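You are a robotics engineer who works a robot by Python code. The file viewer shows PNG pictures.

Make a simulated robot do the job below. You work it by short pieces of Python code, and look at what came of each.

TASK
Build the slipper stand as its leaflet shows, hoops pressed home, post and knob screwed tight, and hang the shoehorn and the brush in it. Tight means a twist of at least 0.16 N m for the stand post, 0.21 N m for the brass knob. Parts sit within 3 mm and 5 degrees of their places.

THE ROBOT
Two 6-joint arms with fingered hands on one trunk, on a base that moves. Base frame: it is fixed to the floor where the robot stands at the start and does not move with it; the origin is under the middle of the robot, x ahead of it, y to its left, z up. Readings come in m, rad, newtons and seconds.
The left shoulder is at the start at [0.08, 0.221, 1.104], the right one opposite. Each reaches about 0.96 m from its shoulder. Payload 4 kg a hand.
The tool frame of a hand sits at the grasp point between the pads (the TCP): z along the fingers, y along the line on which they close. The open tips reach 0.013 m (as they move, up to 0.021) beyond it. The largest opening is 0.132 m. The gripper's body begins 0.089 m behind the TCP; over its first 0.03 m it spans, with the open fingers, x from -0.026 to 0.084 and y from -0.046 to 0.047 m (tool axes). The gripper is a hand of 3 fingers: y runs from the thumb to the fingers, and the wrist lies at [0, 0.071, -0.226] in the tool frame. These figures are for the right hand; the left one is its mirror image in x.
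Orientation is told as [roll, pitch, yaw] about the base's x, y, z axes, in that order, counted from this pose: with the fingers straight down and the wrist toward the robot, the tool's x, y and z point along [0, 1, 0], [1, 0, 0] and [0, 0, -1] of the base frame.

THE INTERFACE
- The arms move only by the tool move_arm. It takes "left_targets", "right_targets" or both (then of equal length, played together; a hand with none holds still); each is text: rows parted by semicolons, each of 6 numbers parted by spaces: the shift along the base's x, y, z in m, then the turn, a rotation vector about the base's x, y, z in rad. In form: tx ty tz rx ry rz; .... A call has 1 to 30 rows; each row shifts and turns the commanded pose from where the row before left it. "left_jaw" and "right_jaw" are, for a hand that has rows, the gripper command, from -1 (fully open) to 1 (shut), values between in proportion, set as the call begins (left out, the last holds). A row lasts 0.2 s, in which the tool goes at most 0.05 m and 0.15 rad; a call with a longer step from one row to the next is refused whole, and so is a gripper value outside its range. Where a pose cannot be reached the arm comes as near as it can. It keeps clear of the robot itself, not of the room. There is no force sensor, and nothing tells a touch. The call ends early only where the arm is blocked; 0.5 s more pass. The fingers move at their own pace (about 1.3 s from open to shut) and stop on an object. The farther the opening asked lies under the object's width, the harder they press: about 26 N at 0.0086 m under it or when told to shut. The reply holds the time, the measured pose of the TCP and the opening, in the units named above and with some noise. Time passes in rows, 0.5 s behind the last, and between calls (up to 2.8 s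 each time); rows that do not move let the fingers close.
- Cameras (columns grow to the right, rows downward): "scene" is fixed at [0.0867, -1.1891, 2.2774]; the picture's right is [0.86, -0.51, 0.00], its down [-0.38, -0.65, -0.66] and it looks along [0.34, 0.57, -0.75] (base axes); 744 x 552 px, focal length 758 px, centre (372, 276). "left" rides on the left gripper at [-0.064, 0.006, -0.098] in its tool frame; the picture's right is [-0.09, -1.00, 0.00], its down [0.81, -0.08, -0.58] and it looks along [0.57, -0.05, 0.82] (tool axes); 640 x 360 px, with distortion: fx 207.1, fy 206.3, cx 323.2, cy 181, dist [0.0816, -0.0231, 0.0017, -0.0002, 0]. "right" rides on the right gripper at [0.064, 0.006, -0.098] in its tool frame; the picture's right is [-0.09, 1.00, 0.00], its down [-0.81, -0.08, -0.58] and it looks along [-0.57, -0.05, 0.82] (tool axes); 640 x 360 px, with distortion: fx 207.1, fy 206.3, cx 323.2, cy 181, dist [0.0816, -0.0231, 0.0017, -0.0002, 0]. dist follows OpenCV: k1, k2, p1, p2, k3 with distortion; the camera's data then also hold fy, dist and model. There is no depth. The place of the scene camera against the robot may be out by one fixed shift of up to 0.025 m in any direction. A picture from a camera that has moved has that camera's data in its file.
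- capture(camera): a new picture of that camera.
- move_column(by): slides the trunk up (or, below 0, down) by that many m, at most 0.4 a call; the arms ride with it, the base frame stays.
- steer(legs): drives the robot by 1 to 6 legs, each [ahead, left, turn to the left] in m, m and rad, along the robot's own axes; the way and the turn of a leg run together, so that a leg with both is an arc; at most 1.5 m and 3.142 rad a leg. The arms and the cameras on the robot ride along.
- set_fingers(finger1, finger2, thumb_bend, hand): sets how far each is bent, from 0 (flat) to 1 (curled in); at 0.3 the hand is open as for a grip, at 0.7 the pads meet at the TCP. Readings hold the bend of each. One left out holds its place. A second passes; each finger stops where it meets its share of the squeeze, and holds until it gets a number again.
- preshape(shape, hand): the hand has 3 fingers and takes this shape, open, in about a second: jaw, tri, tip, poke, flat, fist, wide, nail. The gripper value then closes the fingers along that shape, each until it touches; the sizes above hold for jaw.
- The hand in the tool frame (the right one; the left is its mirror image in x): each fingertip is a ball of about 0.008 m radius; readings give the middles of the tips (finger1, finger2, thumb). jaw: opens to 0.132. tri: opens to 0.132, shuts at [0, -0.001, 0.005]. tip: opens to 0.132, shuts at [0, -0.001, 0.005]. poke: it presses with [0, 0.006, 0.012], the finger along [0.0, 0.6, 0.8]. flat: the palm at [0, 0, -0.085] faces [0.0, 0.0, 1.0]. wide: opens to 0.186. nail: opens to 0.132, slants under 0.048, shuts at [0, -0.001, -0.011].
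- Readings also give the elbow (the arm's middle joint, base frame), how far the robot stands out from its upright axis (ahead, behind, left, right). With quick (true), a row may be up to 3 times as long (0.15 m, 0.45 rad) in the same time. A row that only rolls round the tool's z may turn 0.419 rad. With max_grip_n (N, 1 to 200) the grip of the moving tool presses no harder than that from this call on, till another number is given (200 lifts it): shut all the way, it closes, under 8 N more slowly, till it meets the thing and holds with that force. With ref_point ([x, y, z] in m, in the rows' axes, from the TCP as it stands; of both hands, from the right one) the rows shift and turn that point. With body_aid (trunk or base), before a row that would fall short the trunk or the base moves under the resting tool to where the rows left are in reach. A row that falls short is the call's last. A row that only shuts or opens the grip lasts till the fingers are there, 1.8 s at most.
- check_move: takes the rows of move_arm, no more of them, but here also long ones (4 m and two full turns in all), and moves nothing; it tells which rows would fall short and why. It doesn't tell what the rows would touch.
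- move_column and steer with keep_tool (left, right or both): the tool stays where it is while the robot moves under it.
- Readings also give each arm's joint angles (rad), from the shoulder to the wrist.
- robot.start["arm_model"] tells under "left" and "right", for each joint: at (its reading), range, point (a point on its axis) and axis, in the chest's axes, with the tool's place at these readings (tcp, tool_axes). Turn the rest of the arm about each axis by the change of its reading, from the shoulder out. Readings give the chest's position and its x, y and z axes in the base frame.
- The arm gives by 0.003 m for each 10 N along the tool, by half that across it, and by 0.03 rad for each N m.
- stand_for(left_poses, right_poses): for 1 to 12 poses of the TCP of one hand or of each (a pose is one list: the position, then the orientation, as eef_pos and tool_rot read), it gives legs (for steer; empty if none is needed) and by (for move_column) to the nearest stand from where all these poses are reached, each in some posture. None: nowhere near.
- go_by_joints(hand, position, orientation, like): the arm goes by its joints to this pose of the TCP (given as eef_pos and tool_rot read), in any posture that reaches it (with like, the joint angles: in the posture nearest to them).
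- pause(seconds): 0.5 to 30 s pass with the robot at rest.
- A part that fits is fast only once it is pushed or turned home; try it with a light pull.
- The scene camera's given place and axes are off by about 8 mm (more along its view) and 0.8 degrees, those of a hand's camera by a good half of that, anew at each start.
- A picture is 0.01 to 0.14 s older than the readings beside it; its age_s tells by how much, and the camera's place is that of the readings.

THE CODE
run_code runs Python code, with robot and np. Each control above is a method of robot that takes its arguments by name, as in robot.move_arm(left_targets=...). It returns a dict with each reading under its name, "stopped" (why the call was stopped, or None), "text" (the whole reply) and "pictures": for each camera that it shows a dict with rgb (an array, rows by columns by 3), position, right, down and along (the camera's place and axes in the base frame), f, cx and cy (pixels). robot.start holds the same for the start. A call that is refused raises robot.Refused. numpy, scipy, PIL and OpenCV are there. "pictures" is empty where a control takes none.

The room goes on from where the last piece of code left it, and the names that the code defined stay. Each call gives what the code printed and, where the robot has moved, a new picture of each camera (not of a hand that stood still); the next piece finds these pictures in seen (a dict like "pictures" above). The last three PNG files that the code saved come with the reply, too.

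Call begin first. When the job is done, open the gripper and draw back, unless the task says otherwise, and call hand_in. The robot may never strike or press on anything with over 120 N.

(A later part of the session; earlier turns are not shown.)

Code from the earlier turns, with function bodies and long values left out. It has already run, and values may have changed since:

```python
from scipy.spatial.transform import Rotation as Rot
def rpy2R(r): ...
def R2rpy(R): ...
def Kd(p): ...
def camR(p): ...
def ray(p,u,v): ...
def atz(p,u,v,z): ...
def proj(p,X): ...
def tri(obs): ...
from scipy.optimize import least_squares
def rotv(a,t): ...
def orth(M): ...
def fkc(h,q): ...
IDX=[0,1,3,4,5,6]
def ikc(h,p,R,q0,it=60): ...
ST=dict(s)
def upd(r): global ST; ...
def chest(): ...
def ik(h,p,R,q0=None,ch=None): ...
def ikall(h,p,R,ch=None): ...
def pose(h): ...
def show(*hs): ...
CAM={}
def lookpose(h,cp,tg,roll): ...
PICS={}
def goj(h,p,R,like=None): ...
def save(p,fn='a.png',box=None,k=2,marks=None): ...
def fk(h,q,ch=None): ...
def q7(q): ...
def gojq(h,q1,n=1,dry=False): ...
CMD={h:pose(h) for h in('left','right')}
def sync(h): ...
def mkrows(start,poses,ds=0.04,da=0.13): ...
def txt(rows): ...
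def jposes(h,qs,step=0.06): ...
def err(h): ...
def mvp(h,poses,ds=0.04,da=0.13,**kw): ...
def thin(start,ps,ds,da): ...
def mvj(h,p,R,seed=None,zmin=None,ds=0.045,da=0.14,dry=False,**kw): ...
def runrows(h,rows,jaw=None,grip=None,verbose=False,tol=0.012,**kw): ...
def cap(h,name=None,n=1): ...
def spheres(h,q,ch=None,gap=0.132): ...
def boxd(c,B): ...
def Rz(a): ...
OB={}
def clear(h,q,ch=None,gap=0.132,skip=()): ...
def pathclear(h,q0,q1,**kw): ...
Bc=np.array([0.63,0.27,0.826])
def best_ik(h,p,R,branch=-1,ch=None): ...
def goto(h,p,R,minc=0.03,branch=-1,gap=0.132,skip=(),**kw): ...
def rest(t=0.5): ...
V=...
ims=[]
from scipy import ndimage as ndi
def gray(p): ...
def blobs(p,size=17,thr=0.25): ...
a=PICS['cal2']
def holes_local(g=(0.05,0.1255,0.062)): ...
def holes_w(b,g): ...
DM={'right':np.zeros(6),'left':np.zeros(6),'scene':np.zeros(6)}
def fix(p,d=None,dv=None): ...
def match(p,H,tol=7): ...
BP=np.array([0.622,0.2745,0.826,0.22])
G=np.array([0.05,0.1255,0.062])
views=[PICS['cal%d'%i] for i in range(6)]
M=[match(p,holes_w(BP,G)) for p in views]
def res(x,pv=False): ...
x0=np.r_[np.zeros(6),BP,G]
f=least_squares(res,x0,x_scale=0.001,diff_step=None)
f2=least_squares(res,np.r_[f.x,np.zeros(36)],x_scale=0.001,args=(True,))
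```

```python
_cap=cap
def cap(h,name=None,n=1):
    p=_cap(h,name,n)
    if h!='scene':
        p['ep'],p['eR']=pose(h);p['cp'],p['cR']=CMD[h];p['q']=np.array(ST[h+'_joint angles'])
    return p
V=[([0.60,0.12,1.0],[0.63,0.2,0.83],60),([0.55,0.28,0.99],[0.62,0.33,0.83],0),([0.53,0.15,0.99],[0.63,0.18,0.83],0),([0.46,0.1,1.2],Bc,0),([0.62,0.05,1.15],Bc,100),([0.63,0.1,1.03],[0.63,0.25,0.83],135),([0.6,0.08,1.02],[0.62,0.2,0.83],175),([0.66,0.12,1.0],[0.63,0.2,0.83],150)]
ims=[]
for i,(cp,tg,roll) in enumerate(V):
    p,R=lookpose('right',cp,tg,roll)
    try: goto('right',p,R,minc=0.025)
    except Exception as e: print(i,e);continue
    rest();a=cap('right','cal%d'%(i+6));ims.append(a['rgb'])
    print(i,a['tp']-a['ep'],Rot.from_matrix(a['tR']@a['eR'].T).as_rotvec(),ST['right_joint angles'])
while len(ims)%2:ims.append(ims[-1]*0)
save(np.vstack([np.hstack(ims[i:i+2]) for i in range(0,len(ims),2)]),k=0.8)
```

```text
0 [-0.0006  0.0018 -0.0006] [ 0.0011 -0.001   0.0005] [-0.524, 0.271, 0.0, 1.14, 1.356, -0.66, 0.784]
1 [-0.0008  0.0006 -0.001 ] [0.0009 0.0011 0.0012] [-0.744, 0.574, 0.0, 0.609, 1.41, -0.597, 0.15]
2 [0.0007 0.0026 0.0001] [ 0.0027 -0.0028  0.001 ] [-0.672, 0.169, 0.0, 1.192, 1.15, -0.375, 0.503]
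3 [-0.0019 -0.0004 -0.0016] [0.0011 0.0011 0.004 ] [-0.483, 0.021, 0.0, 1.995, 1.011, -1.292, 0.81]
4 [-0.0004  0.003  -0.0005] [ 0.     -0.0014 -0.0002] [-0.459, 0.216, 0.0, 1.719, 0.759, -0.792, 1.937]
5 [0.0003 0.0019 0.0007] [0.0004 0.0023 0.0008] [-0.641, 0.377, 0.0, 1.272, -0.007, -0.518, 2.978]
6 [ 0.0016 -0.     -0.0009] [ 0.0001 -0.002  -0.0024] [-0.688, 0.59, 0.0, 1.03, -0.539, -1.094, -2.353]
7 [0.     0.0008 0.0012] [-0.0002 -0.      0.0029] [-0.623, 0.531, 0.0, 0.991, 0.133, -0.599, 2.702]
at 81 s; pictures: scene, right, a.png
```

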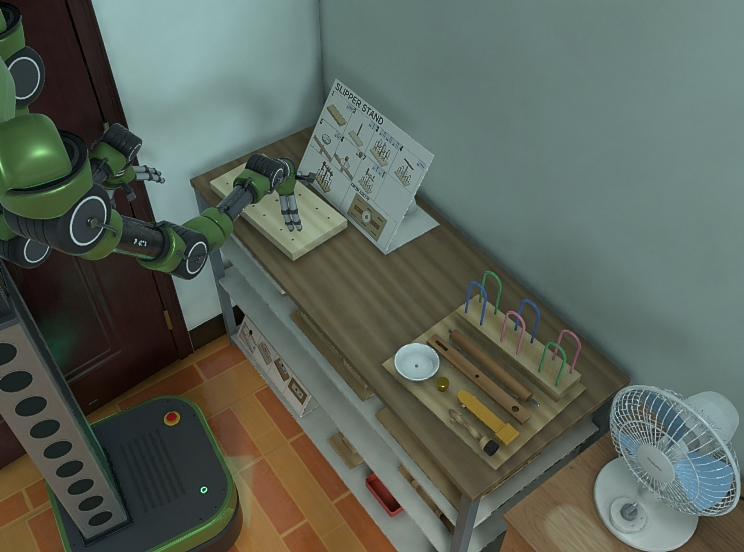

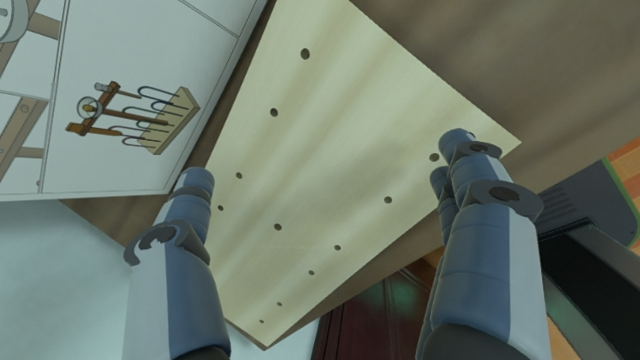

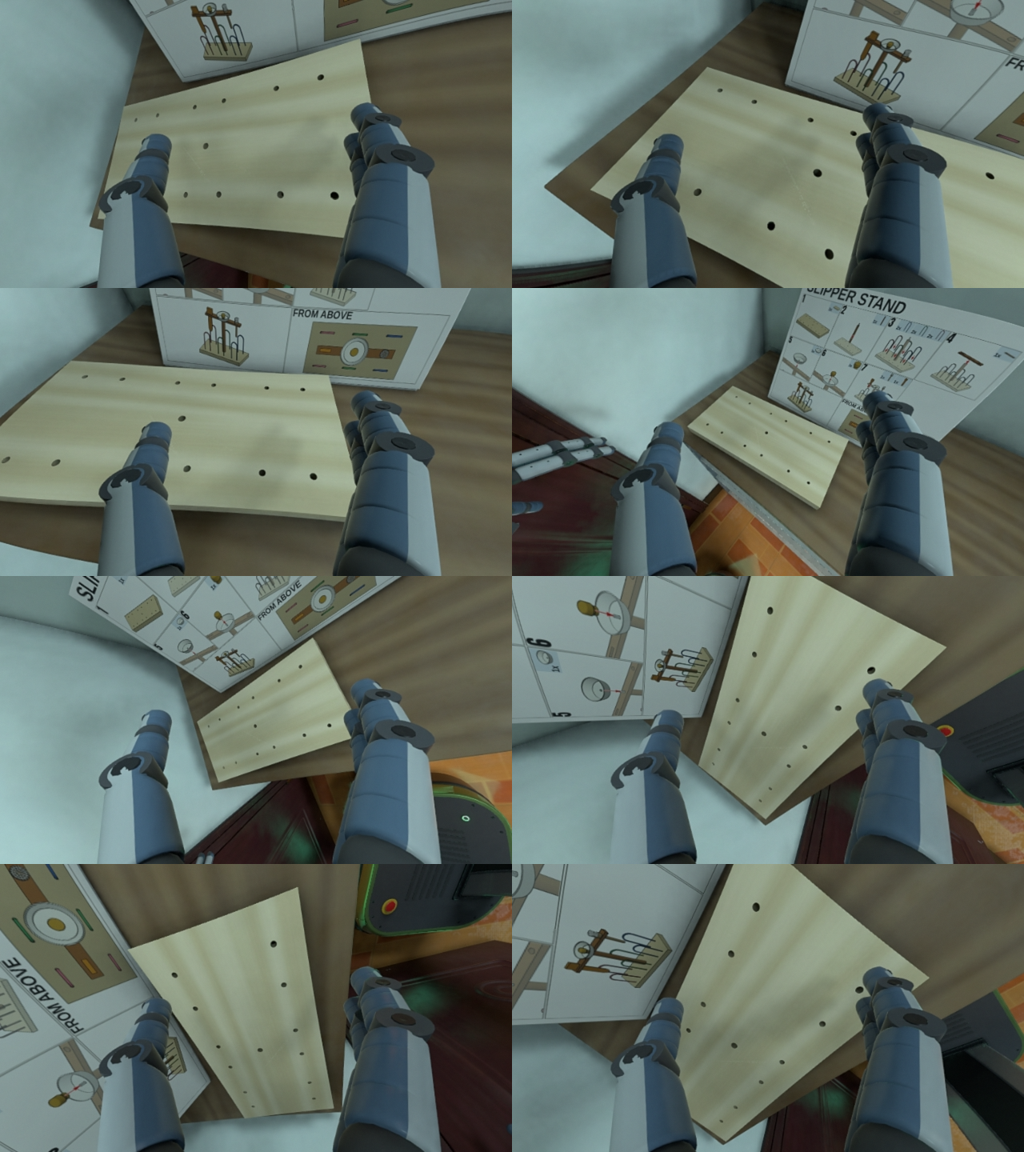

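```python
DM['right']=f2.x[:6].copy();BP=f2.x[6:10].copy();G=f2.x[10:13].copy()
views=[PICS['cal%d'%i] for i in range(14)]
M=[match(p,holes_w(BP,G),4) for p in views];print([len(m) for m in M])
f2=least_squares(res,np.r_[DM['right'],BP,G,np.zeros(6*14)],x_scale=0.001,args=(True,),loss='soft_l1');print(f2.x[:13],0.2*np.sqrt(np.mean(f2.fun**2)))
print((np.sqrt(np.diag(np.linalg.inv(f2.jac.T@f2.jac)))*1000)[:13])
DV=f2.x[13:].reshape(-1,6);print(DV.std(0)*1000)
for i in range(6,14):
    p=views[i];R=Rot.from_rotvec(DV[i,3:]).as_matrix()@camR(p)@CAM['right'][1].T;t=p['position']+DV[i,:3]-R@CAM['right'][0]
    print(i,*[np.round(np.r_[t-p[a],Rot.from_matrix(R@p[b].T).as_rotvec()]*1000,1) for a,b in(('tp','tR'),('ep','eR'),('cp','cR'))])
```

```text
[11, 13, 13, 13, 11, 12, 11, 7, 10, 11, 11, 12, 13, 11]
[ 0.0002  0.0002 -0.0037  0.0069  0.0082 -0.0049  0.6227  0.275   0.8311  0.2253  0.0499  0.1249  0.062 ] 0.06860960885903104
[0.5201 0.5442 1.6823 0.8609 0.8479 1.7056 0.6569 0.8399 1.2426 1.6717 0.2128 0.5225 0.2605]
[0.494  0.4196 0.4674 1.0674 0.4283 0.6096]
6 [-0.4 -0.1  0.   0.3  0.  -0.2] [-1.   1.7 -0.6  1.4 -1.   0.3] [ 1.5  0.7  1.3 -3.   0.  -0.1]
7 [-0.3 -0.2  0.7 -0.1  0.1  0.2] [-1.1  0.4 -0.3  0.8  1.1  1.5] [ 0.3  3.2 -0.6 -0.1  3.5 -1.2]
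8 [ 0.2 -0.3  0.2  0.7  0.5 -0.4] [ 0.9  2.2  0.3  3.4 -2.3  0.6] [-0.6  2.6 -1.9 -0.2  2.3 -3.5]
9 [-0.2  0.8  0.   1.   0.4 -0.7] [-2.   0.3 -1.5  2.1  1.5  3.3] [-0.8  0.1 -3.   0.8  2.4 -3. ]
10 [-0.2 -0.8  0.3 -1.  -0.4  0.6] [-0.5  2.2 -0.1 -1.  -1.9  0.4] [ 0.3  2.6 -0.8 -6.1 -0.5 -0.7]
11 [ 0.5  0.1 -0.3 -0.9 -0.8 -0.1] [ 0.8  2.   0.5 -0.5  1.5  0.7] [ 0.5  3.5 -1.3 -4.5  3.7  4.1]
12 [-0.9 -0.3  0.6 -1.3  0.4  0.3] [ 0.7 -0.3 -0.3 -1.2 -1.5 -2.2] [ 1.3  0.3 -0.2 -3.   4.9  1.6]
13 [ 0.3  0.6 -0.   0.9  0.  -0.6] [ 0.3  1.5  1.1  0.7 -0.   2.3] [ 2.5  2.3 -0.5 -1.8  1.1  0.9]
at 81 s; pictures: none, as the robot has not moved
```

```python
G=np.array([0.05,0.125,0.062])
def resG(x): return res(np.r_[x[:10],G,x[10:]],True)
f3=least_squares(resG,np.r_[f2.x[:10],f2.x[13:]],x_scale=0.001,loss='soft_l1');print(f3.x[:10]*1000)
DM['right']=f3.x[:6].copy();BP=f3.x[6:10].copy()
OB['board']=(np.array([BP[0],BP[1],0.818]),Rz(BP[3]),np.array([0.092,0.19,0.013]))
OB['hoops']=(np.array([0.93,-0.43,0.88]),Rz(0.05),np.array([0.05,0.2,0.09]))
OB['tray']=(np.array([0.78,-0.47,0.82]),Rz(0.05),np.array([0.18,0.2,0.035]))
OB['fan']=(np.array([0.95,-1.0,0.8]),Rz(0.05),np.array([0.25,0.22,0.3]))
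p,R=CMD['right'];mvp('right',[(p+[-0.03,-0.05,0.08],R)])
Tc=np.array([0.78,-0.45,0.83])
ims=[]
for i,(cp,tg,roll) in enumerate([([0.58,-0.28,1.15],Tc,30),([0.6,-0.45,1.12],Tc,0),([0.62,-0.58,1.12],Tc,-20)]):
    p,R=lookpose('right',cp,tg,roll)
    goto('right',p,R,minc=0.025)
    rest();a=cap('right','tr%d'%i);ims.append(a['rgb']);show('right')
save(np.vstack(ims),k=1.5)
```

```text
[  0.4343   0.0185  -3.8515   6.3623   7.6021  -4.1545 622.6399 275.0017 831.1779 224.5883]
right p [0.6397, -0.3294, 1.0611] rpy [1.234, 0.232, -2.662] gap 0.1319 q [-0.106, 0.016, 0.0, 1.773, -0.974, -0.539, 2.911] elb [0.1217, -0.2171, 1.0792]
t 86.2 base [0.0031, -0.0019, 0.007] chest [0.0036, -0.0014, 1.4539]
right p [0.6654, -0.4494, 1.0205] rpy [1.163, -0.088, -1.537] gap 0.1319 q [0.663, 0.276, 0.0, 1.445, 1.183, -1.478, 0.396] elb [0.1873, -0.3069, 1.1025]
t 90.9 base [0.0031, -0.0019, 0.007] chest [0.0018, -0.0009, 1.4529]
Traceback (most recent call last):
  File "code24", line 15, in <module>
    goto('right',p,R,minc=0.025)
    ~~~~^^^^^^^^^^^^^^^^^^^^^^^^
  File "code19", line 10, in goto
    q=best_ik(h,p,R,branch);c=pathclear(h,ST[h+'_joint angles'],q,gap=gap,skip=skip)
  File "code19", line 7, in best_ik
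    if not c: raise Exception('no ik')
              ^^^^^^^^^^^^^^^^^^^^^^^^
Exception: no ik
at 91 s; pictures: scene, right
```

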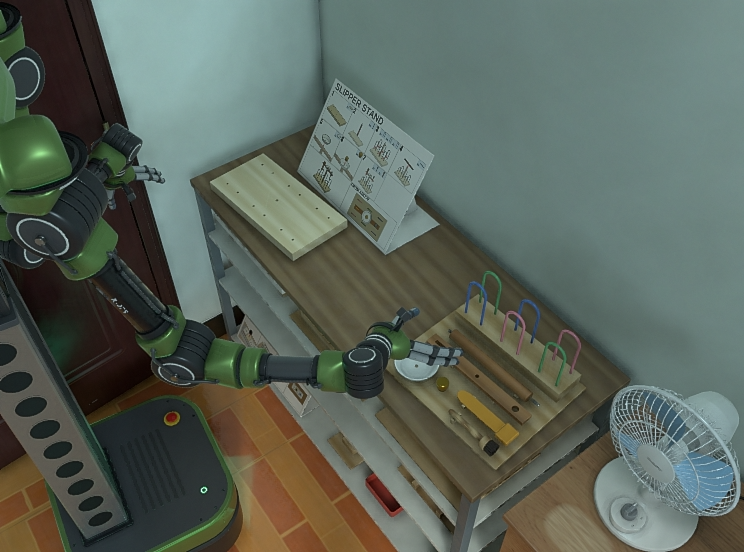

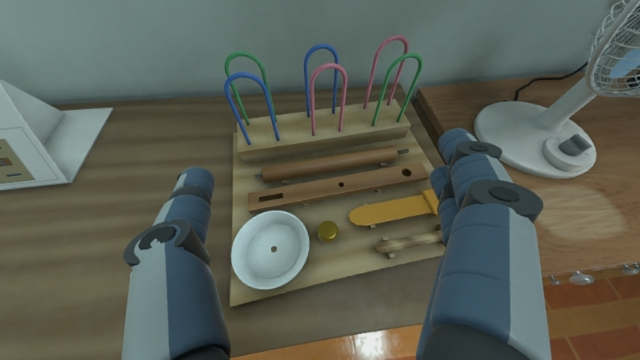

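```python
sc=cap('scene','sc2',n=4);H=holes_w(BP,G)
sc['bl']=blobs(sc,9,0.15);uv=proj(sc,H);print(np.c_[uv]);print(sc['bl'][(sc['bl'][:,0]>200)&(sc['bl'][:,0]<350)&(sc['bl'][:,1]<260)&(sc['bl'][:,1]>150)])
save(sc,box=(190,140,370,280),k=7,marks=uv)
for q in([0.15,-0.75,2.3,0,-1.7,0],[0.1,-0.9,2.4,-0.3,-1.7,0]):
    p,R,P=fk('left',q7(q));print(p,R[:,2],P[3],P[5],pathclear('left',ST['left_joint angles'],q))
```

```text
[[269.8006 205.2465]
 [219.4561 189.0696]
 [230.0321 197.8444]
 [246.3528 211.3855]
 [257.5503 220.6759]
 [274.8445 235.0247]
 [286.7199 244.8776]
 [254.422  169.2245]
 [265.1098 177.5531]
 [281.591  190.3963]
 [292.89   199.2013]
 [310.3275 212.7897]
 [322.2918 222.1131]]
[[262.     164.2      3.75  ]
 [288.4698 185.4921   3.938 ]
 [299.4224 194.4435   3.7353]
 [276.4657 199.7606   5.61  ]
 [253.1541 205.5771   4.8358]
 [263.9122 214.7213   4.017 ]
 [280.772  229.3887   4.4372]]
[0.2486 0.2457 0.8786] [ 0.5156  0.0785 -0.8532] [-0.1453  0.186   1.1529] [0.192  0.2369 1.1079] (0.104, 'h1', 'wallL')
[0.1874 0.2987 0.9066] [ 0.4535  0.2963 -0.8406] [-0.1889  0.193   1.1903] [0.1479 0.2268 1.1283] (0.104, 'h1', 'wallL')
at 91 s; pictures: a.png
```

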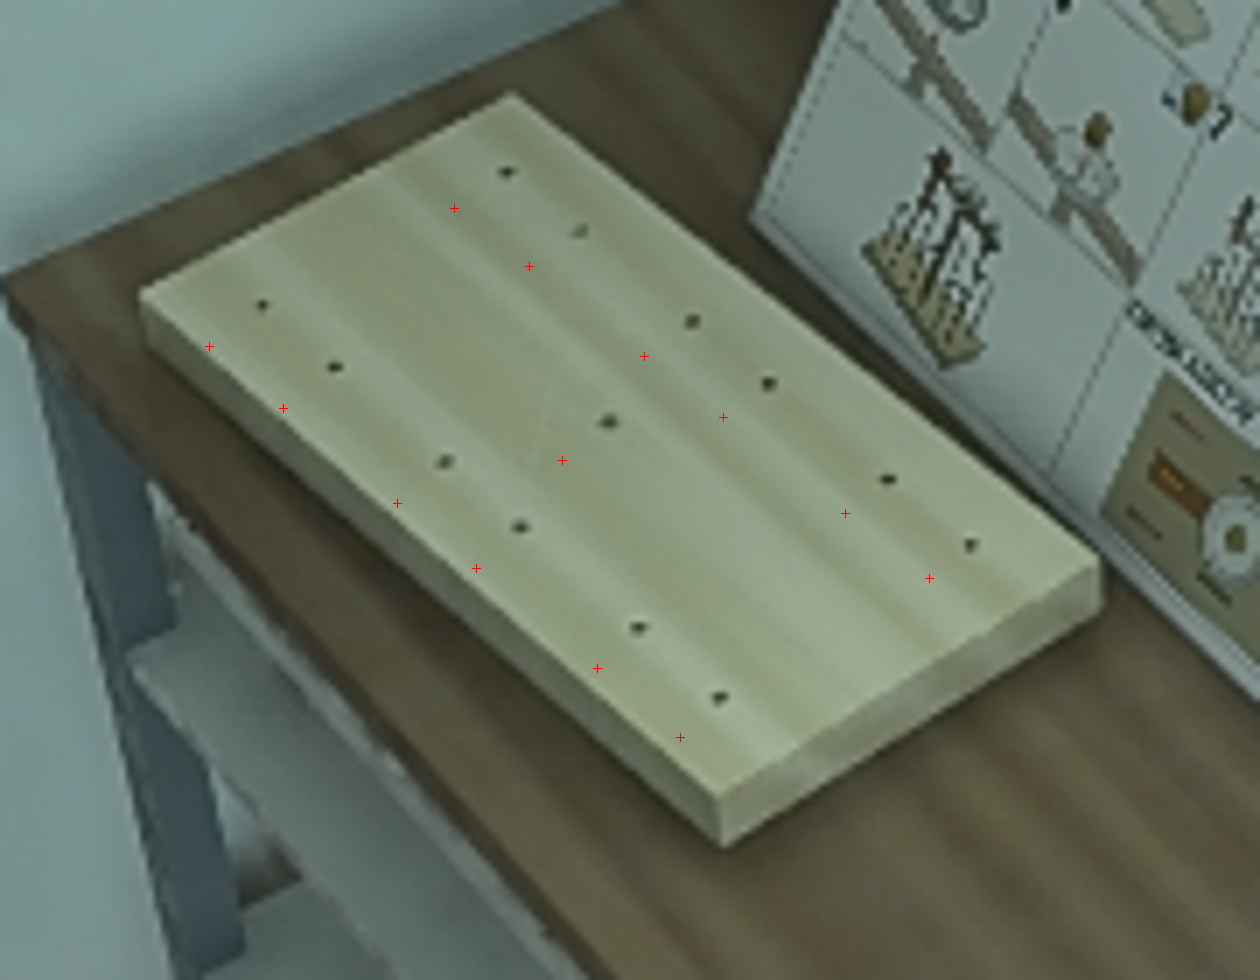

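```python
sync('left')
Bc=BP[:3].copy()
for cp,tg in (([0.5,0.3,1.1],Bc),([0.6,0.3,1.08],Bc),([0.48,0.2,1.0],Bc),([0.55,0.38,1.0],Bc),([0.58,0.15,1.05],Bc)):
  print(cp)
  for roll in range(-180,180,30):
    p,R=lookpose('left',cp,tg,roll)
    o=[(np.round(q[IDX],2).tolist(),clear('left',q)) for q in ikall('left',p,R) if q[5]<0]
    if o:print('  ',roll,o)
```

```text
[0.5, 0.3, 1.1]
   -180 [([-0.01, 0.33, 1.66, -0.73, -1.84, -2.18], (0.148, 'h1', 'board'))]
   -150 [([-0.11, 0.18, 1.81, -0.81, -1.51, -2.47], (0.136, 'h1', 'board'))]
   -120 [([-0.14, -0.01, 1.95, -0.77, -1.11, -2.77], (0.128, 'h1', 'board'))]
   -90 [([-0.07, -0.19, 2.04, -0.45, -0.67, 2.97], (0.122, 'h1', 'board'))]
   -60 [([0.14, -0.29, 2.06, 0.6, -0.58, 1.68], (0.121, 'h1', 'board'))]
   -30 [([0.39, -0.25, 2.0, 1.09, -1.1, 0.89], (0.132, 'h1', 'board'))]
   0 [([0.54, -0.09, 1.88, 1.13, -1.63, 0.51], (0.078, 'h10', 'wallL'))]
[0.6, 0.3, 1.08]
   -180 [([-0.09, 0.47, 1.31, -0.74, -1.5, -2.64], (0.117, 'h2', 'board'))]
   -120 [([-0.02, 0.09, 1.78, -0.15, -0.97, 2.61], (0.109, 'h1', 'board'))]
   -90 [([0.15, 0.01, 1.85, 0.47, -1.01, 1.8], (0.108, 'h1', 'board'))]
   -60 [([0.33, 0.07, 1.77, 0.88, -1.38, 1.17], (0.109, 'h1', 'board'))]
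   -30 [([0.42, 0.22, 1.56, 1.0, -1.8, 0.73], (0.065, 'h10', 'wallL'))]
   120 [([0.07, 0.87, 0.58, -0.56, -1.91, -1.82], (0.108, 'h2', 'board'))]
   150 [([-0.03, 0.67, 0.96, -0.73, -1.75, -2.24], (0.112, 'h2', 'board'))]
[0.48, 0.2, 1.0]
   -180 [([-0.14, 0.25, 1.54, -0.74, -1.97, -1.22], (0.067, 'h0', 'board'))]
   -150 [([-0.27, 0.25, 1.43, -1.07, -1.82, -1.51], (0.044, 'h1', 'board'))]
   -120 [([-0.38, 0.2, 1.36, -1.34, -1.6, -1.75], (0.03, 'h1', 'board'))]
   -90 [([-0.44, 0.09, 1.35, -1.57, -1.32, -1.95], (0.035, 'h1', 'board'))]
   -60 [([-0.44, -0.05, 1.41, -1.77, -0.97, -2.13], (0.041, 'h1', 'board'))]
   -30 [([-0.32, -0.2, 1.52, -2.03, -0.5, -2.26], (0.05, 'h1', 'board'))]
   0 [([-0.09, -0.3, 1.64, 1.75, -0.14, -0.15], (0.068, 'h2', 'board'))]
   30 [([0.16, -0.3, 1.75, 0.99, -0.74, 0.18], (0.042, 'h2', 'board'))]
   60 [([0.27, -0.21, 1.81, 0.69, -1.26, 0.02], (0.029, 'h2', 'board'))]
   90 [([0.25, -0.07, 1.81, 0.4, -1.65, -0.2], (0.034, 'h2', 'board'))]
   120 [([0.15, 0.08, 1.76, 0.05, -1.91, -0.5], (0.041, 'h2', 'board'))]
[0.55, 0.38, 1.0]
   -180 [([0.17, 0.19, 1.6, -0.22, -1.12, -2.76], (0.061, 'h0', 'board'))]
   -150 [([0.21, 0.01, 1.72, 0.09, -0.74, 2.96], (0.039, 'h1', 'board'))]
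   -120 [([0.33, -0.08, 1.71, 0.94, -0.64, 1.85], (0.022, 'h1', 'board'))]
   -90 [([0.5, -0.05, 1.55, 1.45, -1.05, 1.02], (0.016, 'h1', 'board'))]
   -60 [([0.61, 0.11, 1.27, 1.5, -1.55, 0.53], (0.02, 'h10', 'wallL'))]
   -30 [([0.64, 0.35, 0.9, 1.31, -1.91, 0.02], (-0.032, 'h10', 'wallL'))]
   0 [([0.61, 0.76, 0.21, 0.86, -1.95, -0.72], (-0.059, 'h10', 'wallL'))]
   90 [([0.36, 0.8, 0.53, -0.02, -1.75, -1.79], (0.015, 'h2', 'board'))]
   120 [([0.27, 0.58, 1.01, -0.19, -1.67, -2.1], (0.021, 'h2', 'board'))]
   150 [([0.2, 0.39, 1.35, -0.26, -1.45, -2.41], (0.039, 'h2', 'board'))]
[0.58, 0.15, 1.05]
   -60 [([-0.41, 0.61, 0.72, -1.37, -1.62, -2.17], (0.07, 'h1', 'board'))]
   -30 [([-0.45, 0.35, 1.11, -1.37, -1.3, -2.64], (0.086, 'h1', 'board'))]
   30 [([-0.33, -0.02, 1.69, -0.52, -0.81, 2.24], (0.082, 'h2', 'board'))]
   60 [([-0.17, -0.05, 1.83, 0.09, -1.06, 1.39], (0.069, 'h2', 'board'))]
   90 [([-0.02, 0.05, 1.83, 0.32, -1.54, 0.87], (0.064, 'h2', 'board'))]
   120 [([0.04, 0.22, 1.68, 0.32, -1.98, 0.48], (0.07, 'h2', 'board'))]
at 91 s; pictures: none, as the robot has not moved
```

```python
p,R,P=fk('left',q7([0.2,-0.3,2.3,0.3,-1.3,0.1]));print(p,pathclear('left',ST['left_joint angles'],[0.2,-0.3,2.3,0.3,-1.3,0.1]))
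goto('left',p,R)
V=[([0.5,0.3,1.1],-30),([0.48,0.2,1.02],35),([0.48,0.2,1.02],90),([0.58,0.15,1.05],90),([0.58,0.15,1.05],60),([0.6,0.3,1.08],-60),([0.6,0.3,1.08],-90),([0.6,0.3,1.08],-120),([0.5,0.3,1.1],-60),([0.45,0.3,1.2],-30)]
ims=[]
for i,(cp,roll) in enumerate(V):
    p,R=lookpose('left',cp,Bc,roll)
    try: goto('left',p,R,minc=0.03)
    except Exception as e: print(i,e);continue
    rest();a=cap('left','lcal%d'%i);ims.append(a['rgb'])
    print(i,a['tp']-a['ep'],Rot.from_matrix(a['tR']@a['eR'].T).as_rotvec(),ST['left_joint angles'])
while len(ims)%2:ims.append(ims[-1]*0)
save(np.vstack([np.hstack(ims[i:i+2]) for i in range(0,len(ims),2)]),k=0.6)
```

```text
[0.5397 0.266  1.0882] (0.104, 'h1', 'wallL')
0 [-0.0001  0.0012  0.0001] [ 0.0012 -0.0021  0.0016] [0.403, -0.251, 0.0, 2.005, 1.098, -1.103, 0.88]
1 [ 0.0013 -0.0005  0.    ] [-0.0005 -0.0017 -0.003 ] [0.197, -0.309, 0.0, 1.848, 0.871, -0.92, 0.278]
2 [ 0.0012  0.0003 -0.0008] [-0.0017 -0.0021 -0.0002] [0.262, -0.059, 0.0, 1.862, 0.414, -1.754, -0.164]
3 [ 0.0001 -0.0009  0.0002] [0.0003 0.0003 0.0014] [-0.019, 0.033, 0.0, 1.847, 0.319, -1.546, 0.864]
4 [-0.0007 -0.0006  0.0007] [-0.0035 -0.0021 -0.002 ] [-0.166, -0.065, 0.0, 1.843, 0.086, -1.058, 1.389]
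5 [-0.0004 -0.001   0.0019] [-0.0002 -0.0018  0.0025] [0.332, 0.056, 0.0, 1.782, 0.88, -1.384, 1.169]
6 [ 0.0003 -0.0018  0.0004] [-0.0028 -0.0032 -0.0017] [0.154, 0.002, 0.0, 1.862, 0.476, -1.009, 1.792]
7 [ 0.0024 -0.0007  0.    ] [ 0.0022 -0.0038 -0.0014] [-0.014, 0.084, 0.0, 1.796, -0.152, -0.969, 2.602]
8 [0.0017 0.0007 0.0018] [ 0.0018 -0.0024  0.0004] [0.148, -0.3, 0.0, 2.066, 0.595, -0.576, 1.67]
9 [ 0.0017 -0.0013  0.0004] [ 0.0002 -0.0016 -0.0011] [0.45, -0.339, 0.0, 2.367, 0.991, -1.229, 1.143]
at 115 s; pictures: scene, left, a.png
```

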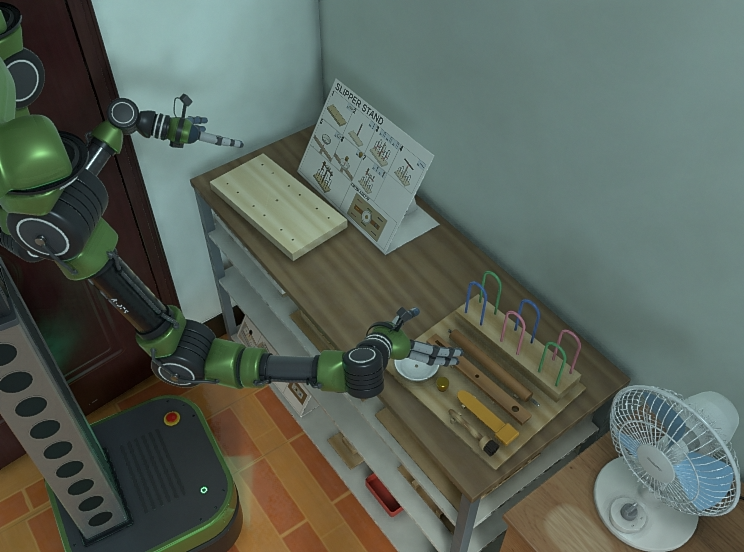

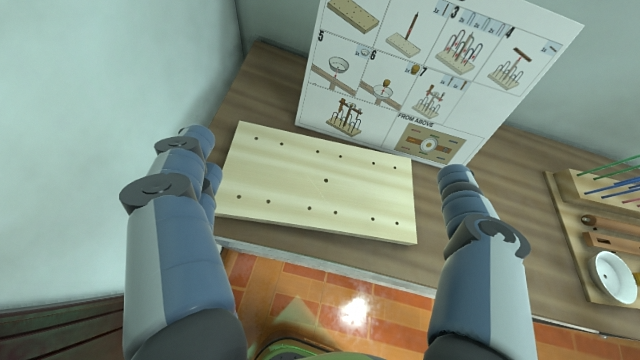

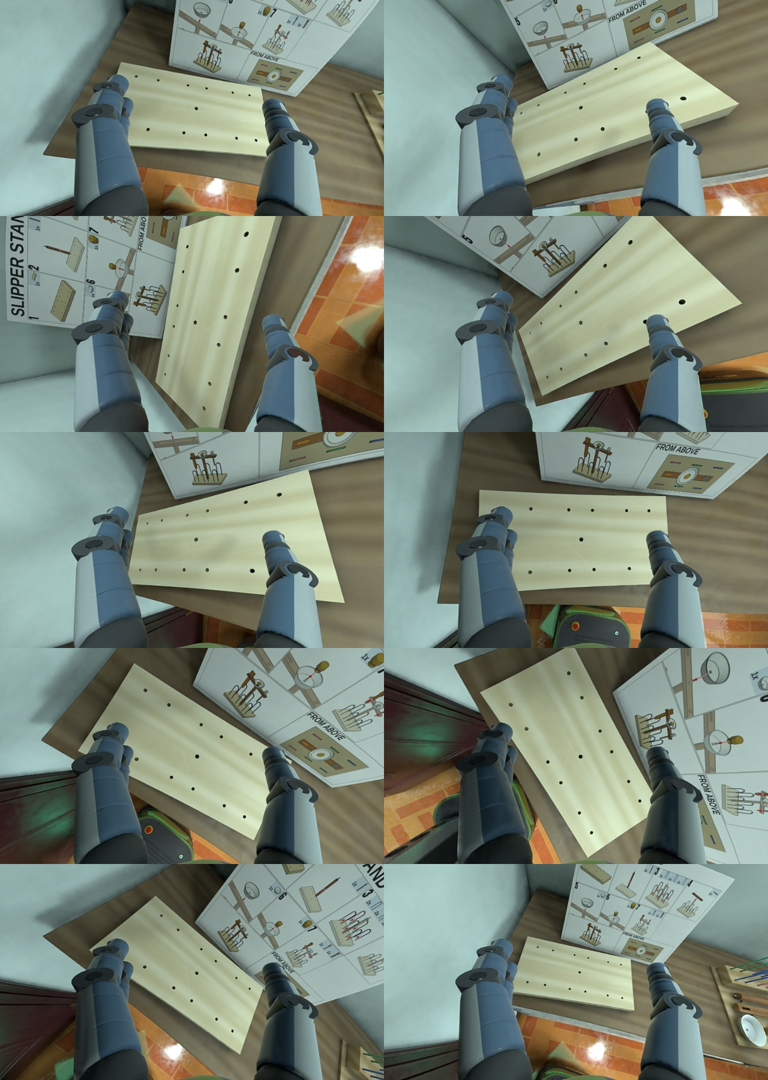

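```python
views=[PICS['cal%d'%i] for i in range(14)]+[PICS['lcal%d'%i] for i in range(10)]
def resB(x):
    H=holes_w(x[12:16],G);o=[]
    for i,(p,m) in enumerate(zip(views,M)):
        dv=x[16+6*i:22+6*i];d=x[:6] if p['h']=='right' else x[6:12]
        o.append(((proj(fix(p,d,dv),H[[j for j,_ in m]])-np.array([u for _,u in m]))/0.12).ravel())
        o.append(dv/np.r_[[0.0006]*3,[0.001]*3])
    o.append(x[:12]/np.tile(np.r_[[0.004]*3,[0.008]*3],2))
    return np.concatenate(o)
for it in range(2):
    M=[match(p,holes_w(BP,G),7 if it==0 else 2.5) for p in views]
    f4=least_squares(resB,np.r_[DM['right'],DM['left'],BP,np.zeros(6*len(views))],x_scale=0.001,loss='soft_l1',max_nfev=15)
    DM['right']=f4.x[:6].copy();DM['left']=f4.x[6:12].copy();BP=f4.x[12:16].copy()
print([len(m) for m in M]);print(f4.x[:16]*1000);print((np.sqrt(np.diag(np.linalg.inv(f4.jac.T@f4.jac)))*1000)[:16]);print(f4.x[16:].reshape(-1,6).std(0)*1000)
QT=q7([0.15,-0.75,2.3,0,-1.7,0])
p,R,P=fk('left',q7([0.15,-0.7,2.4,0,-1.3,0]));goto('left',p,R)
p,R,P=fk('left',QT);goto('left',p,R);show()
a=fix(PICS['lcal5']);print([atz(a,*u,BP[2]) for u in[(158,97),(470,108)]])
```

```text
[11, 13, 13, 13, 11, 12, 11, 9, 12, 11, 11, 12, 13, 11, 12, 11, 13, 12, 12, 10, 11, 13, 12, 13]
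[  0.5132  -0.3993  -3.4911   6.1307   7.4791  -4.1801  -3.759    1.8556  -4.122    2.5534  -0.4288   0.2917 623.1692 275.1831 831.0066 224.6411]
[0.2843 0.2896 0.6074 0.4528 0.4462 0.8113 0.3535 0.3577 0.6102 0.6295 0.609  0.8205 0.3255 0.3133 0.522  0.7825]
[0.5433 0.5547 0.4424 0.3167 0.209  0.3353]
Traceback (most recent call last):
  File "code28", line 17, in <module>
    p,R,P=fk('left',q7([0.15,-0.7,2.4,0,-1.3,0]));goto('left',p,R)
                                                  ~~~~^^^^^^^^^^^^
  File "code19", line 12, in goto
    return mvj(h,p,R,q,**kw)
  File "code10", line 21, in mvj
    return runrows(h,mkrows(CMD[h],thin(CMD[h],ps,ds,da),0.0499,0.1499),**kw)
  File "code16", line 18, in runrows
    sync(h);raise Exception('fell short %s %s'%(r.get('stopped'),e))
            ^^^^^^^^^^^^^^^^^^^^^^^^^^^^^^^^^^^^^^^^^^^^^^^^^^^^^^^^
Exception: fell short None (array([0.1081, 0.0311, 0.0846]), array([-1.2001, -0.2452,  0.7822]))
at 116 s; pictures: scene, left
```

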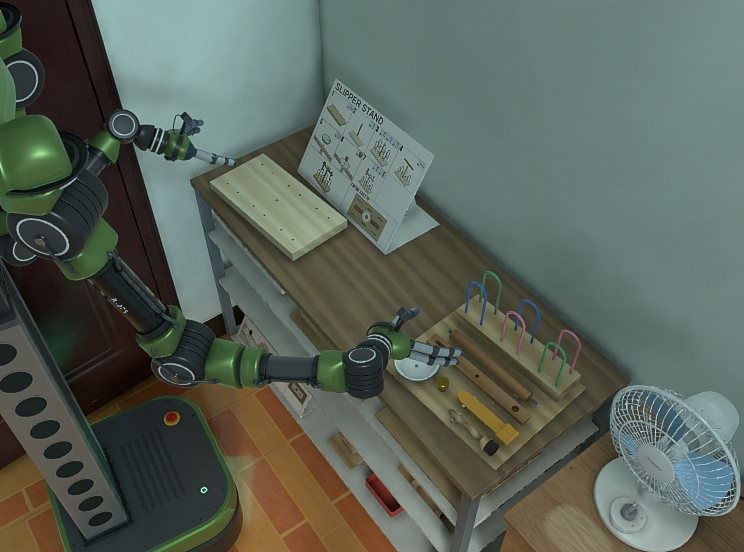

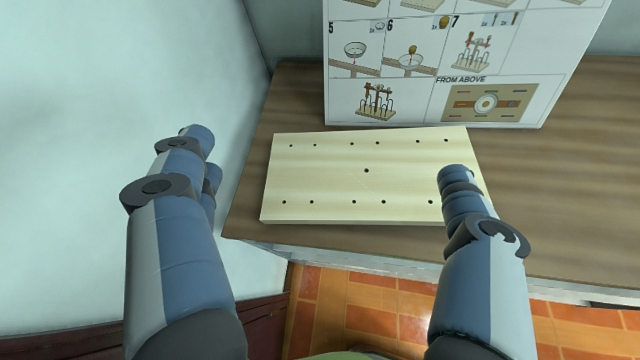

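```python
print(ST['text'])
ps=jposes('left',[[0.15,-0.7,2.4,0,-1.3,0]],0.09)
print(robot.check_move(left_targets=txt(mkrows(CMD['left'],ps,0.05,0.15)))['text'])
```

```text
time: 116.4
left_eef_pos: [0.4843, 0.2966, 1.0684]
left_tool_rot: [-1.053, -0.171, 1.778]
left_finger_gap: 0.132
left_shape: jaw
left_bend: [0.3, 0.3, 0.3]
left_fingertips: [[-0.0125, 0.0738, 0.0054], [0.0121, 0.0744, 0.0046], [-0.0005, -0.0752, 0.0046]]
left_joint angles: [0.401, -0.408, 0.0, 2.374, 0.812, -1.248, 0.911]
left_elbow: [-0.0274, 0.1772, 1.0969]
left hand out of reach, approached as far as the arm can: row 3 (row 3: the arm would meet the robot's body; short by 0.007 m and 0.07 rad)
right_eef_pos: [0.6663, -0.4497, 1.0207]
right_tool_rot: [1.163, -0.088, -1.537]
right_finger_gap: 0.1319
right_shape: jaw
right_bend: [0.3, 0.3, 0.3]
right_fingertips: [[0.0124, 0.074, 0.0052], [-0.0119, 0.0738, 0.0053], [0.0004, -0.0744, 0.004]]
right_joint angles: [0.661, 0.276, 0.0, 1.445, 1.183, -1.478, 0.396]
right_elbow: [0.1867, -0.3064, 1.1024]
left joints allow a turn about the tool's z of: [4.712, 0.0]
trunk travel left (down, up): [-0.707, 0.133]
robot x, y, heading: [0.0031, -0.0019, 0.007]
stands out: [0.69, 0.29, 0.38, 0.584]
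chest position: [0.0012, -0.0004, 1.4539]
chest axes: [[1.0, 0.0, -0.0015], [0.0, 1.0, 0.0006], [0.0015, -0.0006, 1.0]]
left hand would fall short: row 1, 2, 3, 4, 5, 6, 7, 8, 9, 10, 11 (row 1: the arm would meet the robot's body; short by 0.013 m and 0.122 rad; another posture of the arm reaches the last pose; with body_aid the robot looks for a place from which the rows are in reach)
left fingertips at the last pose, as now bent (base frame): [[0.414, 0.258, 1.049], [0.41, 0.282, 1.049], [0.344, 0.259, 0.916]]
at 116 s; pictures: scene
```

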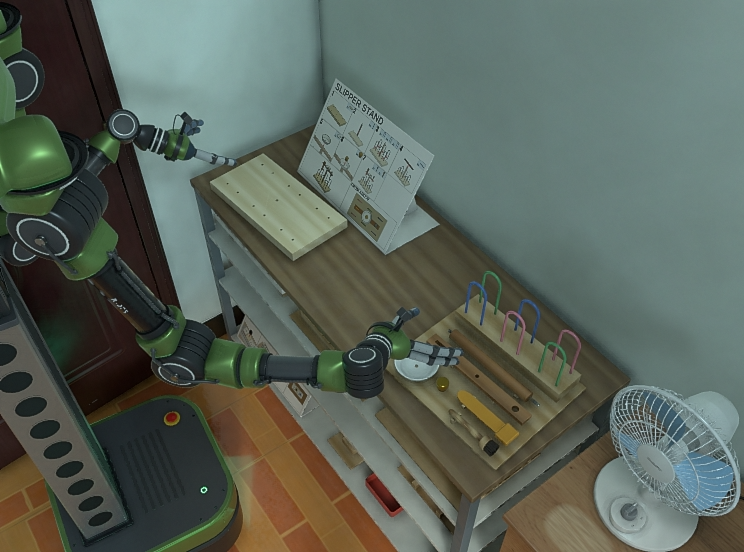

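```python
def chk(h,qs):
    ps=jposes(h,qs,0.02);rows=mkrows(CMD[h],thin(CMD[h],ps,0.09,0.25),0.2,0.5)
    return robot.check_move(**{h+'_targets':txt(rows[:30])})['text'].split('\n')[0],len(rows)
for q in([0.0,-0.35,2.1,0,-1.9,0],[0.0,-0.55,2.25,0,-1.9,0],[-0.1,-0.7,2.3,0,-1.9,0]):
    print(fk('left',q7(q))[0],chk('left',[[0.1,-0.35,2.3,0.4,-1.5,0.5],q]))
```

```text
[0.387  0.2207 0.8832] ("left hand would fall short: row 1, 2, 3, 4, 5, 6 (row 1: the arm would meet the robot's body; short by 0.021 m and 0.192 rad; another posture of the arm reaches the last pose; with body_aid the robot looks for a place from which the rows are in reach)", 8)
[0.3055 0.2207 0.8892] ("left hand would fall short: row 1, 2, 3, 4, 5, 6, 7, 8 (row 1: the arm would meet the robot's body; short by 0.021 m and 0.192 rad; another posture of the arm reaches the last pose; with body_aid the robot looks for a place from which the rows are in reach)", 8)
[0.2313 0.2055 0.8796] ("left hand would fall short: row 1, 2, 3, 4, 5, 6, 7, 8 (row 1: the arm would meet the robot's body; short by 0.021 m and 0.192 rad; another posture of the arm reaches the last pose; with body_aid the robot looks for a place from which the rows are in reach)", 8)
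at 116 s; pictures: scene
```

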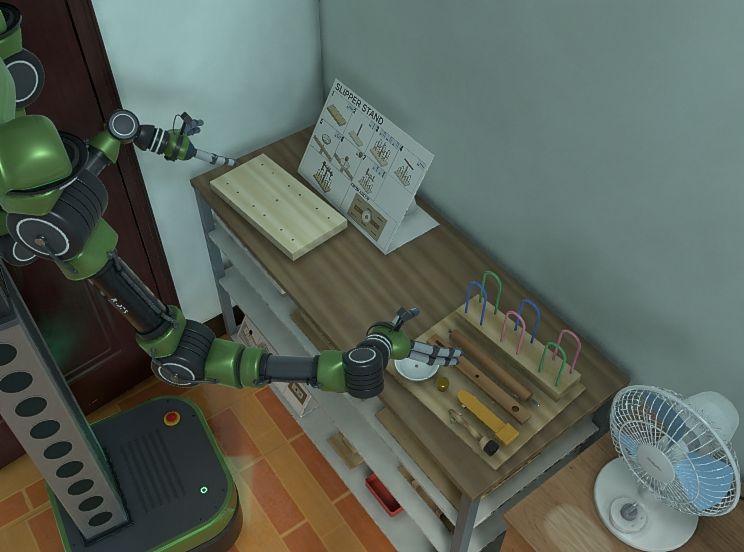

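```python
for via in([0.4,-0.3,2.15,0.8,-1.25,0.9],[0.4,-0.2,2.3,0.8,-1.25,0.9]):
  for q in([0.15,-0.3,2.06,0,-1.9,0],[0.0,-0.55,2.15,0,-1.9,0],[0.5,-0.41,2.15,-0.3,-1.85,-0.3]):
    print(via,q,fk('left',q7(q))[0],chk('left',[via,q]))
```

```text
[0.4, -0.3, 2.15, 0.8, -1.25, 0.9] [0.15, -0.3, 2.06, 0, -1.9, 0] [0.4037 0.2697 0.8831] ('every row is in reach', 7)
[0.4, -0.3, 2.15, 0.8, -1.25, 0.9] [0.0, -0.55, 2.15, 0, -1.9, 0] [0.281  0.2207 0.8514] ('every row is in reach', 8)
[0.4, -0.3, 2.15, 0.8, -1.25, 0.9] [0.5, -0.41, 2.15, -0.3, -1.85, -0.3] [0.3137 0.3982 0.8915] ("left hand would fall short: row 8 (row 8: the arm would meet the robot's body; short by 0.006 m and 0.035 rad; the last pose is in reach with the trunk moved by -0.05 m; with body_aid the robot looks for a place from which the rows are in reach)", 8)
[0.4, -0.2, 2.3, 0.8, -1.25, 0.9] [0.15, -0.3, 2.06, 0, -1.9, 0] [0.4037 0.2697 0.8831] ('every row is in reach', 8)
[0.4, -0.2, 2.3, 0.8, -1.25, 0.9] [0.0, -0.55, 2.15, 0, -1.9, 0] [0.281  0.2207 0.8514] ('every row is in reach', 9)
[0.4, -0.2, 2.3, 0.8, -1.25, 0.9] [0.5, -0.41, 2.15, -0.3, -1.85, -0.3] [0.3137 0.3982 0.8915] ("left hand would fall short: row 9 (row 9: the arm would meet the robot's body; short by 0.011 m and 0.052 rad; the last pose is in reach with the trunk moved by -0.05 m; with body_aid the robot looks for a place from which the rows are in reach)", 9)
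at 116 s; pictures: scene
```

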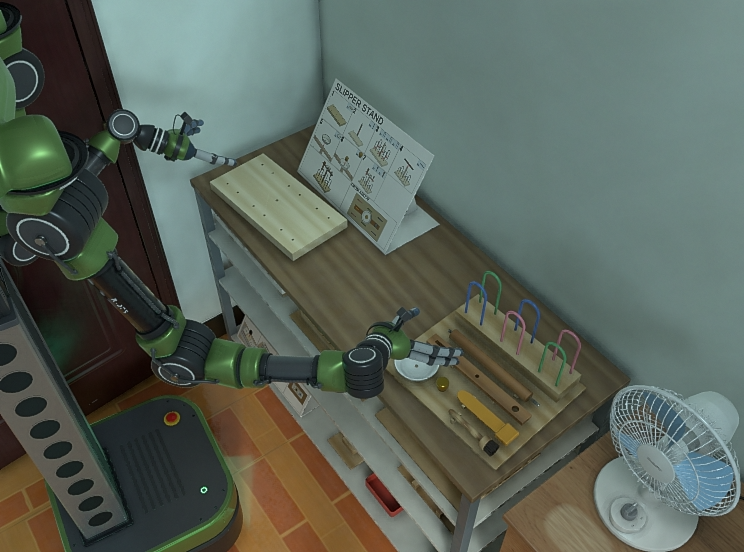

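```python
def gq(h,q,**kw):
    q=q7(q);p,R,P=fk(h,q);c=pathclear(h,ST[h+'_joint angles'],q,gap=kw.pop('gap',0.132),skip=kw.pop('skip',()))
    if c[0]<kw.pop('minc',0.03): raise Exception('clearance %s'%(c,))
    return mvj(h,p,R,q,**kw)
gq('left',[0.3,-0.3,2.15,0.7,-1.25,0.8]);QT=q7([-0.02,-0.65,2.15,0,-1.88,0]);gq('left',QT);show()
a=fix(PICS['tr1']);b=fix(PICS['lcal9'])
print([atz(a,*u,0.806) for u in[(300,346),(420,326)]],[atz(b,*u,0.806) for u in[(220,240),(420,276),(540,317)]])
save(PICS['tr0'],k=2.2)
```

```text
left p [0.2228, 0.2169, 0.8358] rpy [0.003, -0.316, -0.016] gap 0.132 q [-0.028, -0.66, 0.0, 2.159, 0.003, -1.88, 0.012] elb [-0.1204, 0.2239, 1.1364]
right p [0.6669, -0.4481, 1.0205] rpy [1.163, -0.086, -1.537] gap 0.1319 q [0.661, 0.276, 0.0, 1.443, 1.183, -1.477, 0.396] elb [0.1891, -0.3048, 1.1048]
t 120.3 base [0.0031, -0.0019, 0.007] chest [0.0011, -0.0013, 1.4535]
[array([ 0.5705, -0.4258,  0.806 ]), array([ 0.5897, -0.5704,  0.806 ])] [array([0.4553, 0.4043, 0.806 ]), array([0.5239, 0.0392, 0.806 ]), array([ 0.5404, -0.2095,  0.806 ])]
at 120 s; pictures: scene, left, a.png
```

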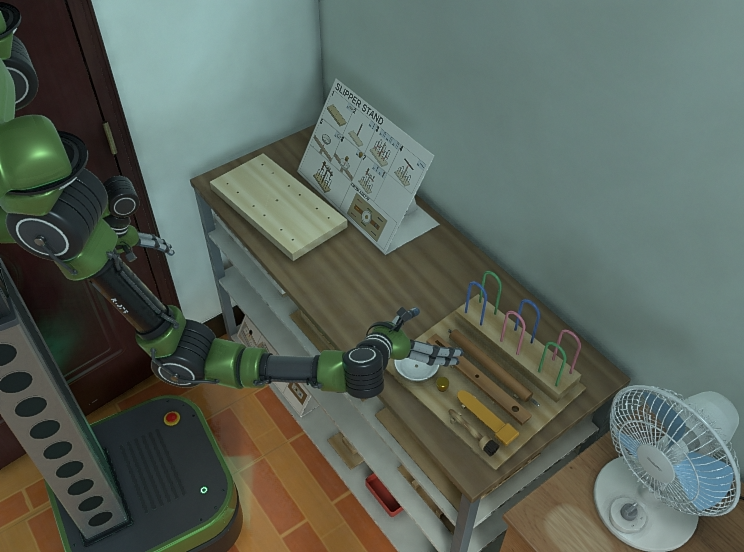

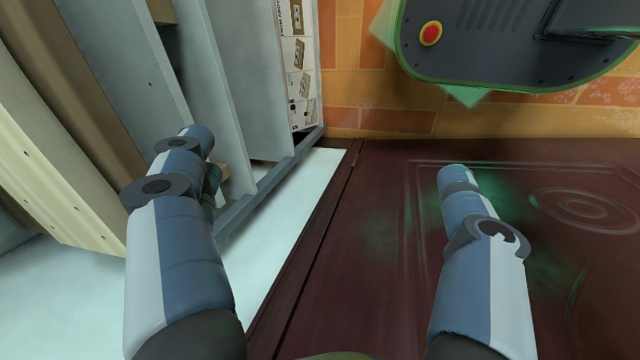

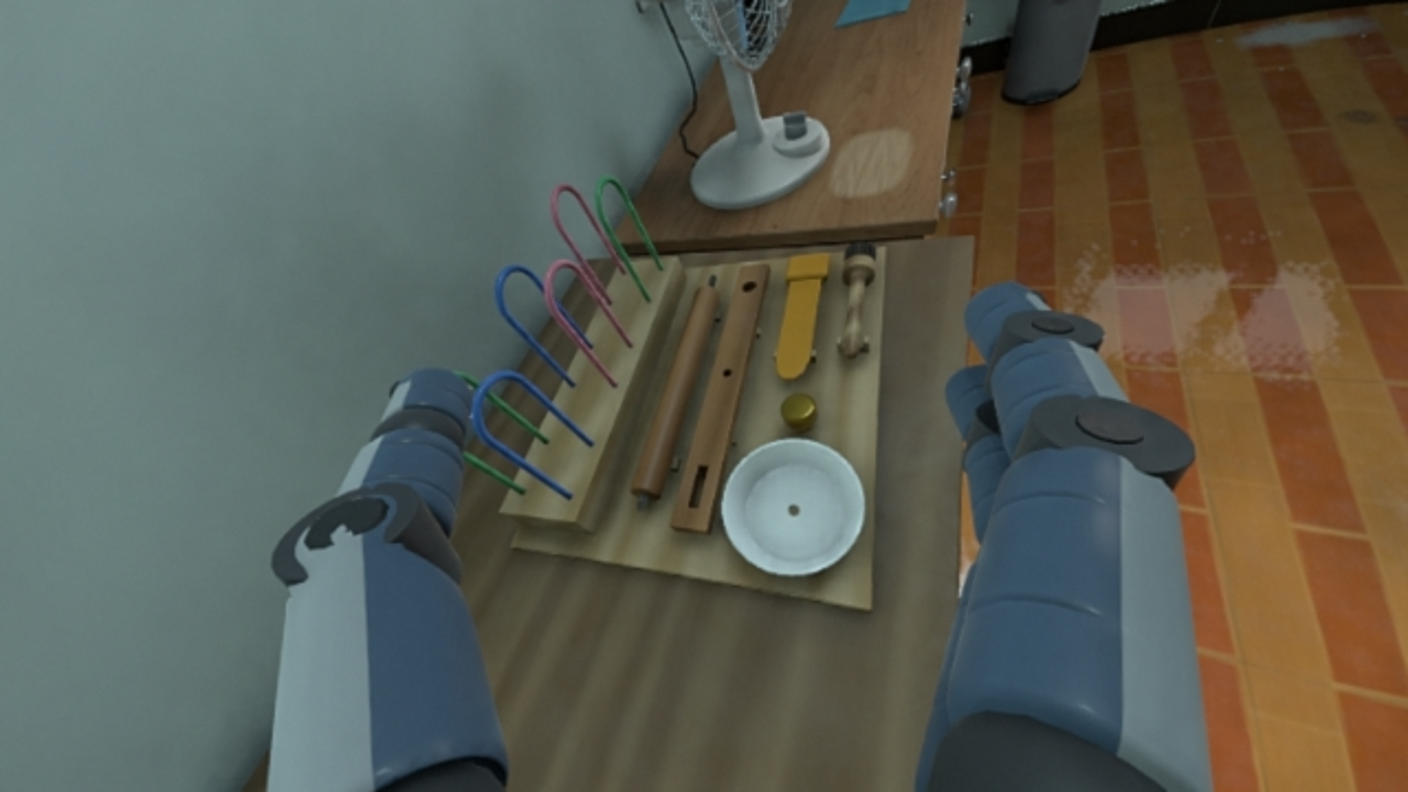

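```python
OB['table']=(np.array([0.775,-0.07,0.4]),Rz(0.125),np.array([0.25,0.61,0.406]))
OB['hoops']=(np.array([0.915,-0.42,0.88]),Rz(0.22),np.array([0.045,0.17,0.085]))
OB['tray']=(np.array([0.78,-0.46,0.82]),Rz(0.22),np.array([0.165,0.18,0.03]))
def drive(x,y,th=None):
    bx,by,bt=ST['robot x, y, heading'];d=Rz(-bt)@np.array([x-bx,y-by,0]);legs=[]
    if np.linalg.norm(d)>0.004:legs.append([float(d[0]),float(d[1]),0.])
    if th is not None and abs(th-bt)>0.01:legs.append([0.,0.,float(th-bt)])
    if legs:
        r=upd(robot.steer(legs=legs));rest();sync('left');sync('right')
        print('base',ST['robot x, y, heading'],ST['stands out'])
def column(z):
    by=z-ST['chest position'][2]
    if abs(by)>0.005:
        upd(robot.move_column(by=float(by)));rest();sync('left');sync('right')
gq('right',[0.2,-0.05,2.15,0.8,-1.3,0.9]);show('right')
drive(0.17,-0.2,0.12);show()
```

```text
right p [0.613, -0.2387, 1.1118] rpy [1.155, -0.221, -1.563] gap 0.1319 q [0.204, -0.049, 0.0, 2.147, 0.803, -1.299, 0.899] elb [0.0991, -0.2241, 1.0789]
t 122.6 base [0.0031, -0.0019, 0.007] chest [0.0018, 0.0006, 1.4541]
base [0.1658, -0.1982, 0.114] [0.636, 0.29, 0.294, 0.353]
left p [0.3668, 0.0425, 0.8363] rpy [0.001, -0.315, 0.097] gap 0.132 q [-0.028, -0.66, 0.0, 2.159, 0.003, -1.881, 0.014] elb [0.025, 0.0143, 1.1345]
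right p [0.8065, -0.3661, 1.1118] rpy [1.155, -0.222, -1.451] gap 0.1319 q [0.202, -0.049, 0.0, 2.145, 0.803, -1.297, 0.899] elb [0.2903, -0.41, 1.0782]
t 125.7 base [0.1658, -0.1982, 0.114] chest [0.1702, -0.1976, 1.4546]
at 126 s; pictures: scene, right, left
```

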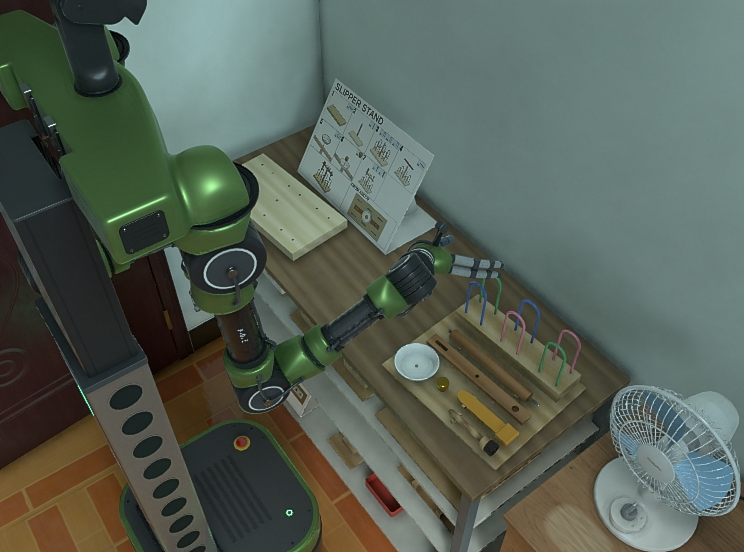

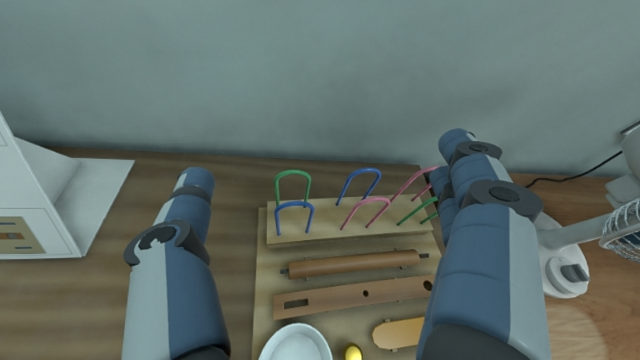

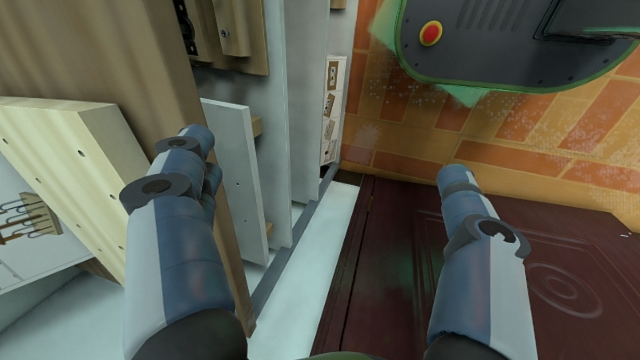

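```python
def view(h,cp,tg,name,rolls=None,minc=0.03,n=2,**kw):
    q0=np.array(ST[h+'_joint angles']);best=None
    for roll in rolls if rolls is not None else range(-180,180,15):
        p,R=lookpose(h,cp,tg,roll);q,e=ik(h,p,R,q0)
        if e>1e-3 or q[5]>-0.25 or q[5]<-1.93 or abs(q[6])>2.9 or q[3]>2.28 or q[3]<0.3 or q[1]<-0.3:continue
        if pathclear(h,q0,q,**kw)[0]<minc:continue
        c=np.abs(q-q0).sum()
        if best is None or c<best[0]:best=(c,roll,p,R,q)
    if best is None: print('no view',name);return None
    mvj(h,best[2],best[3],best[4]);rest();return cap(h,name,n)
a=view('right',[0.68,-0.37,1.06],[0.80,-0.39,0.82],'t2',[0,15,-15])
b=view('right',[0.70,-0.55,1.06],[0.82,-0.53,0.82],'t3',[0,15,-15,30])
c=view('right',[0.62,-0.48,0.99],[0.78,-0.46,0.82],'t4',[0,15,-15,30])
for x,f in((a,'a.png'),(b,'b.png'),(c,'c.png')):
    if x:save(x,f,box=(100,0,560,360),k=3)
```

```text
at 132 s; pictures: scene, right, a.png, b.png, c.png
```

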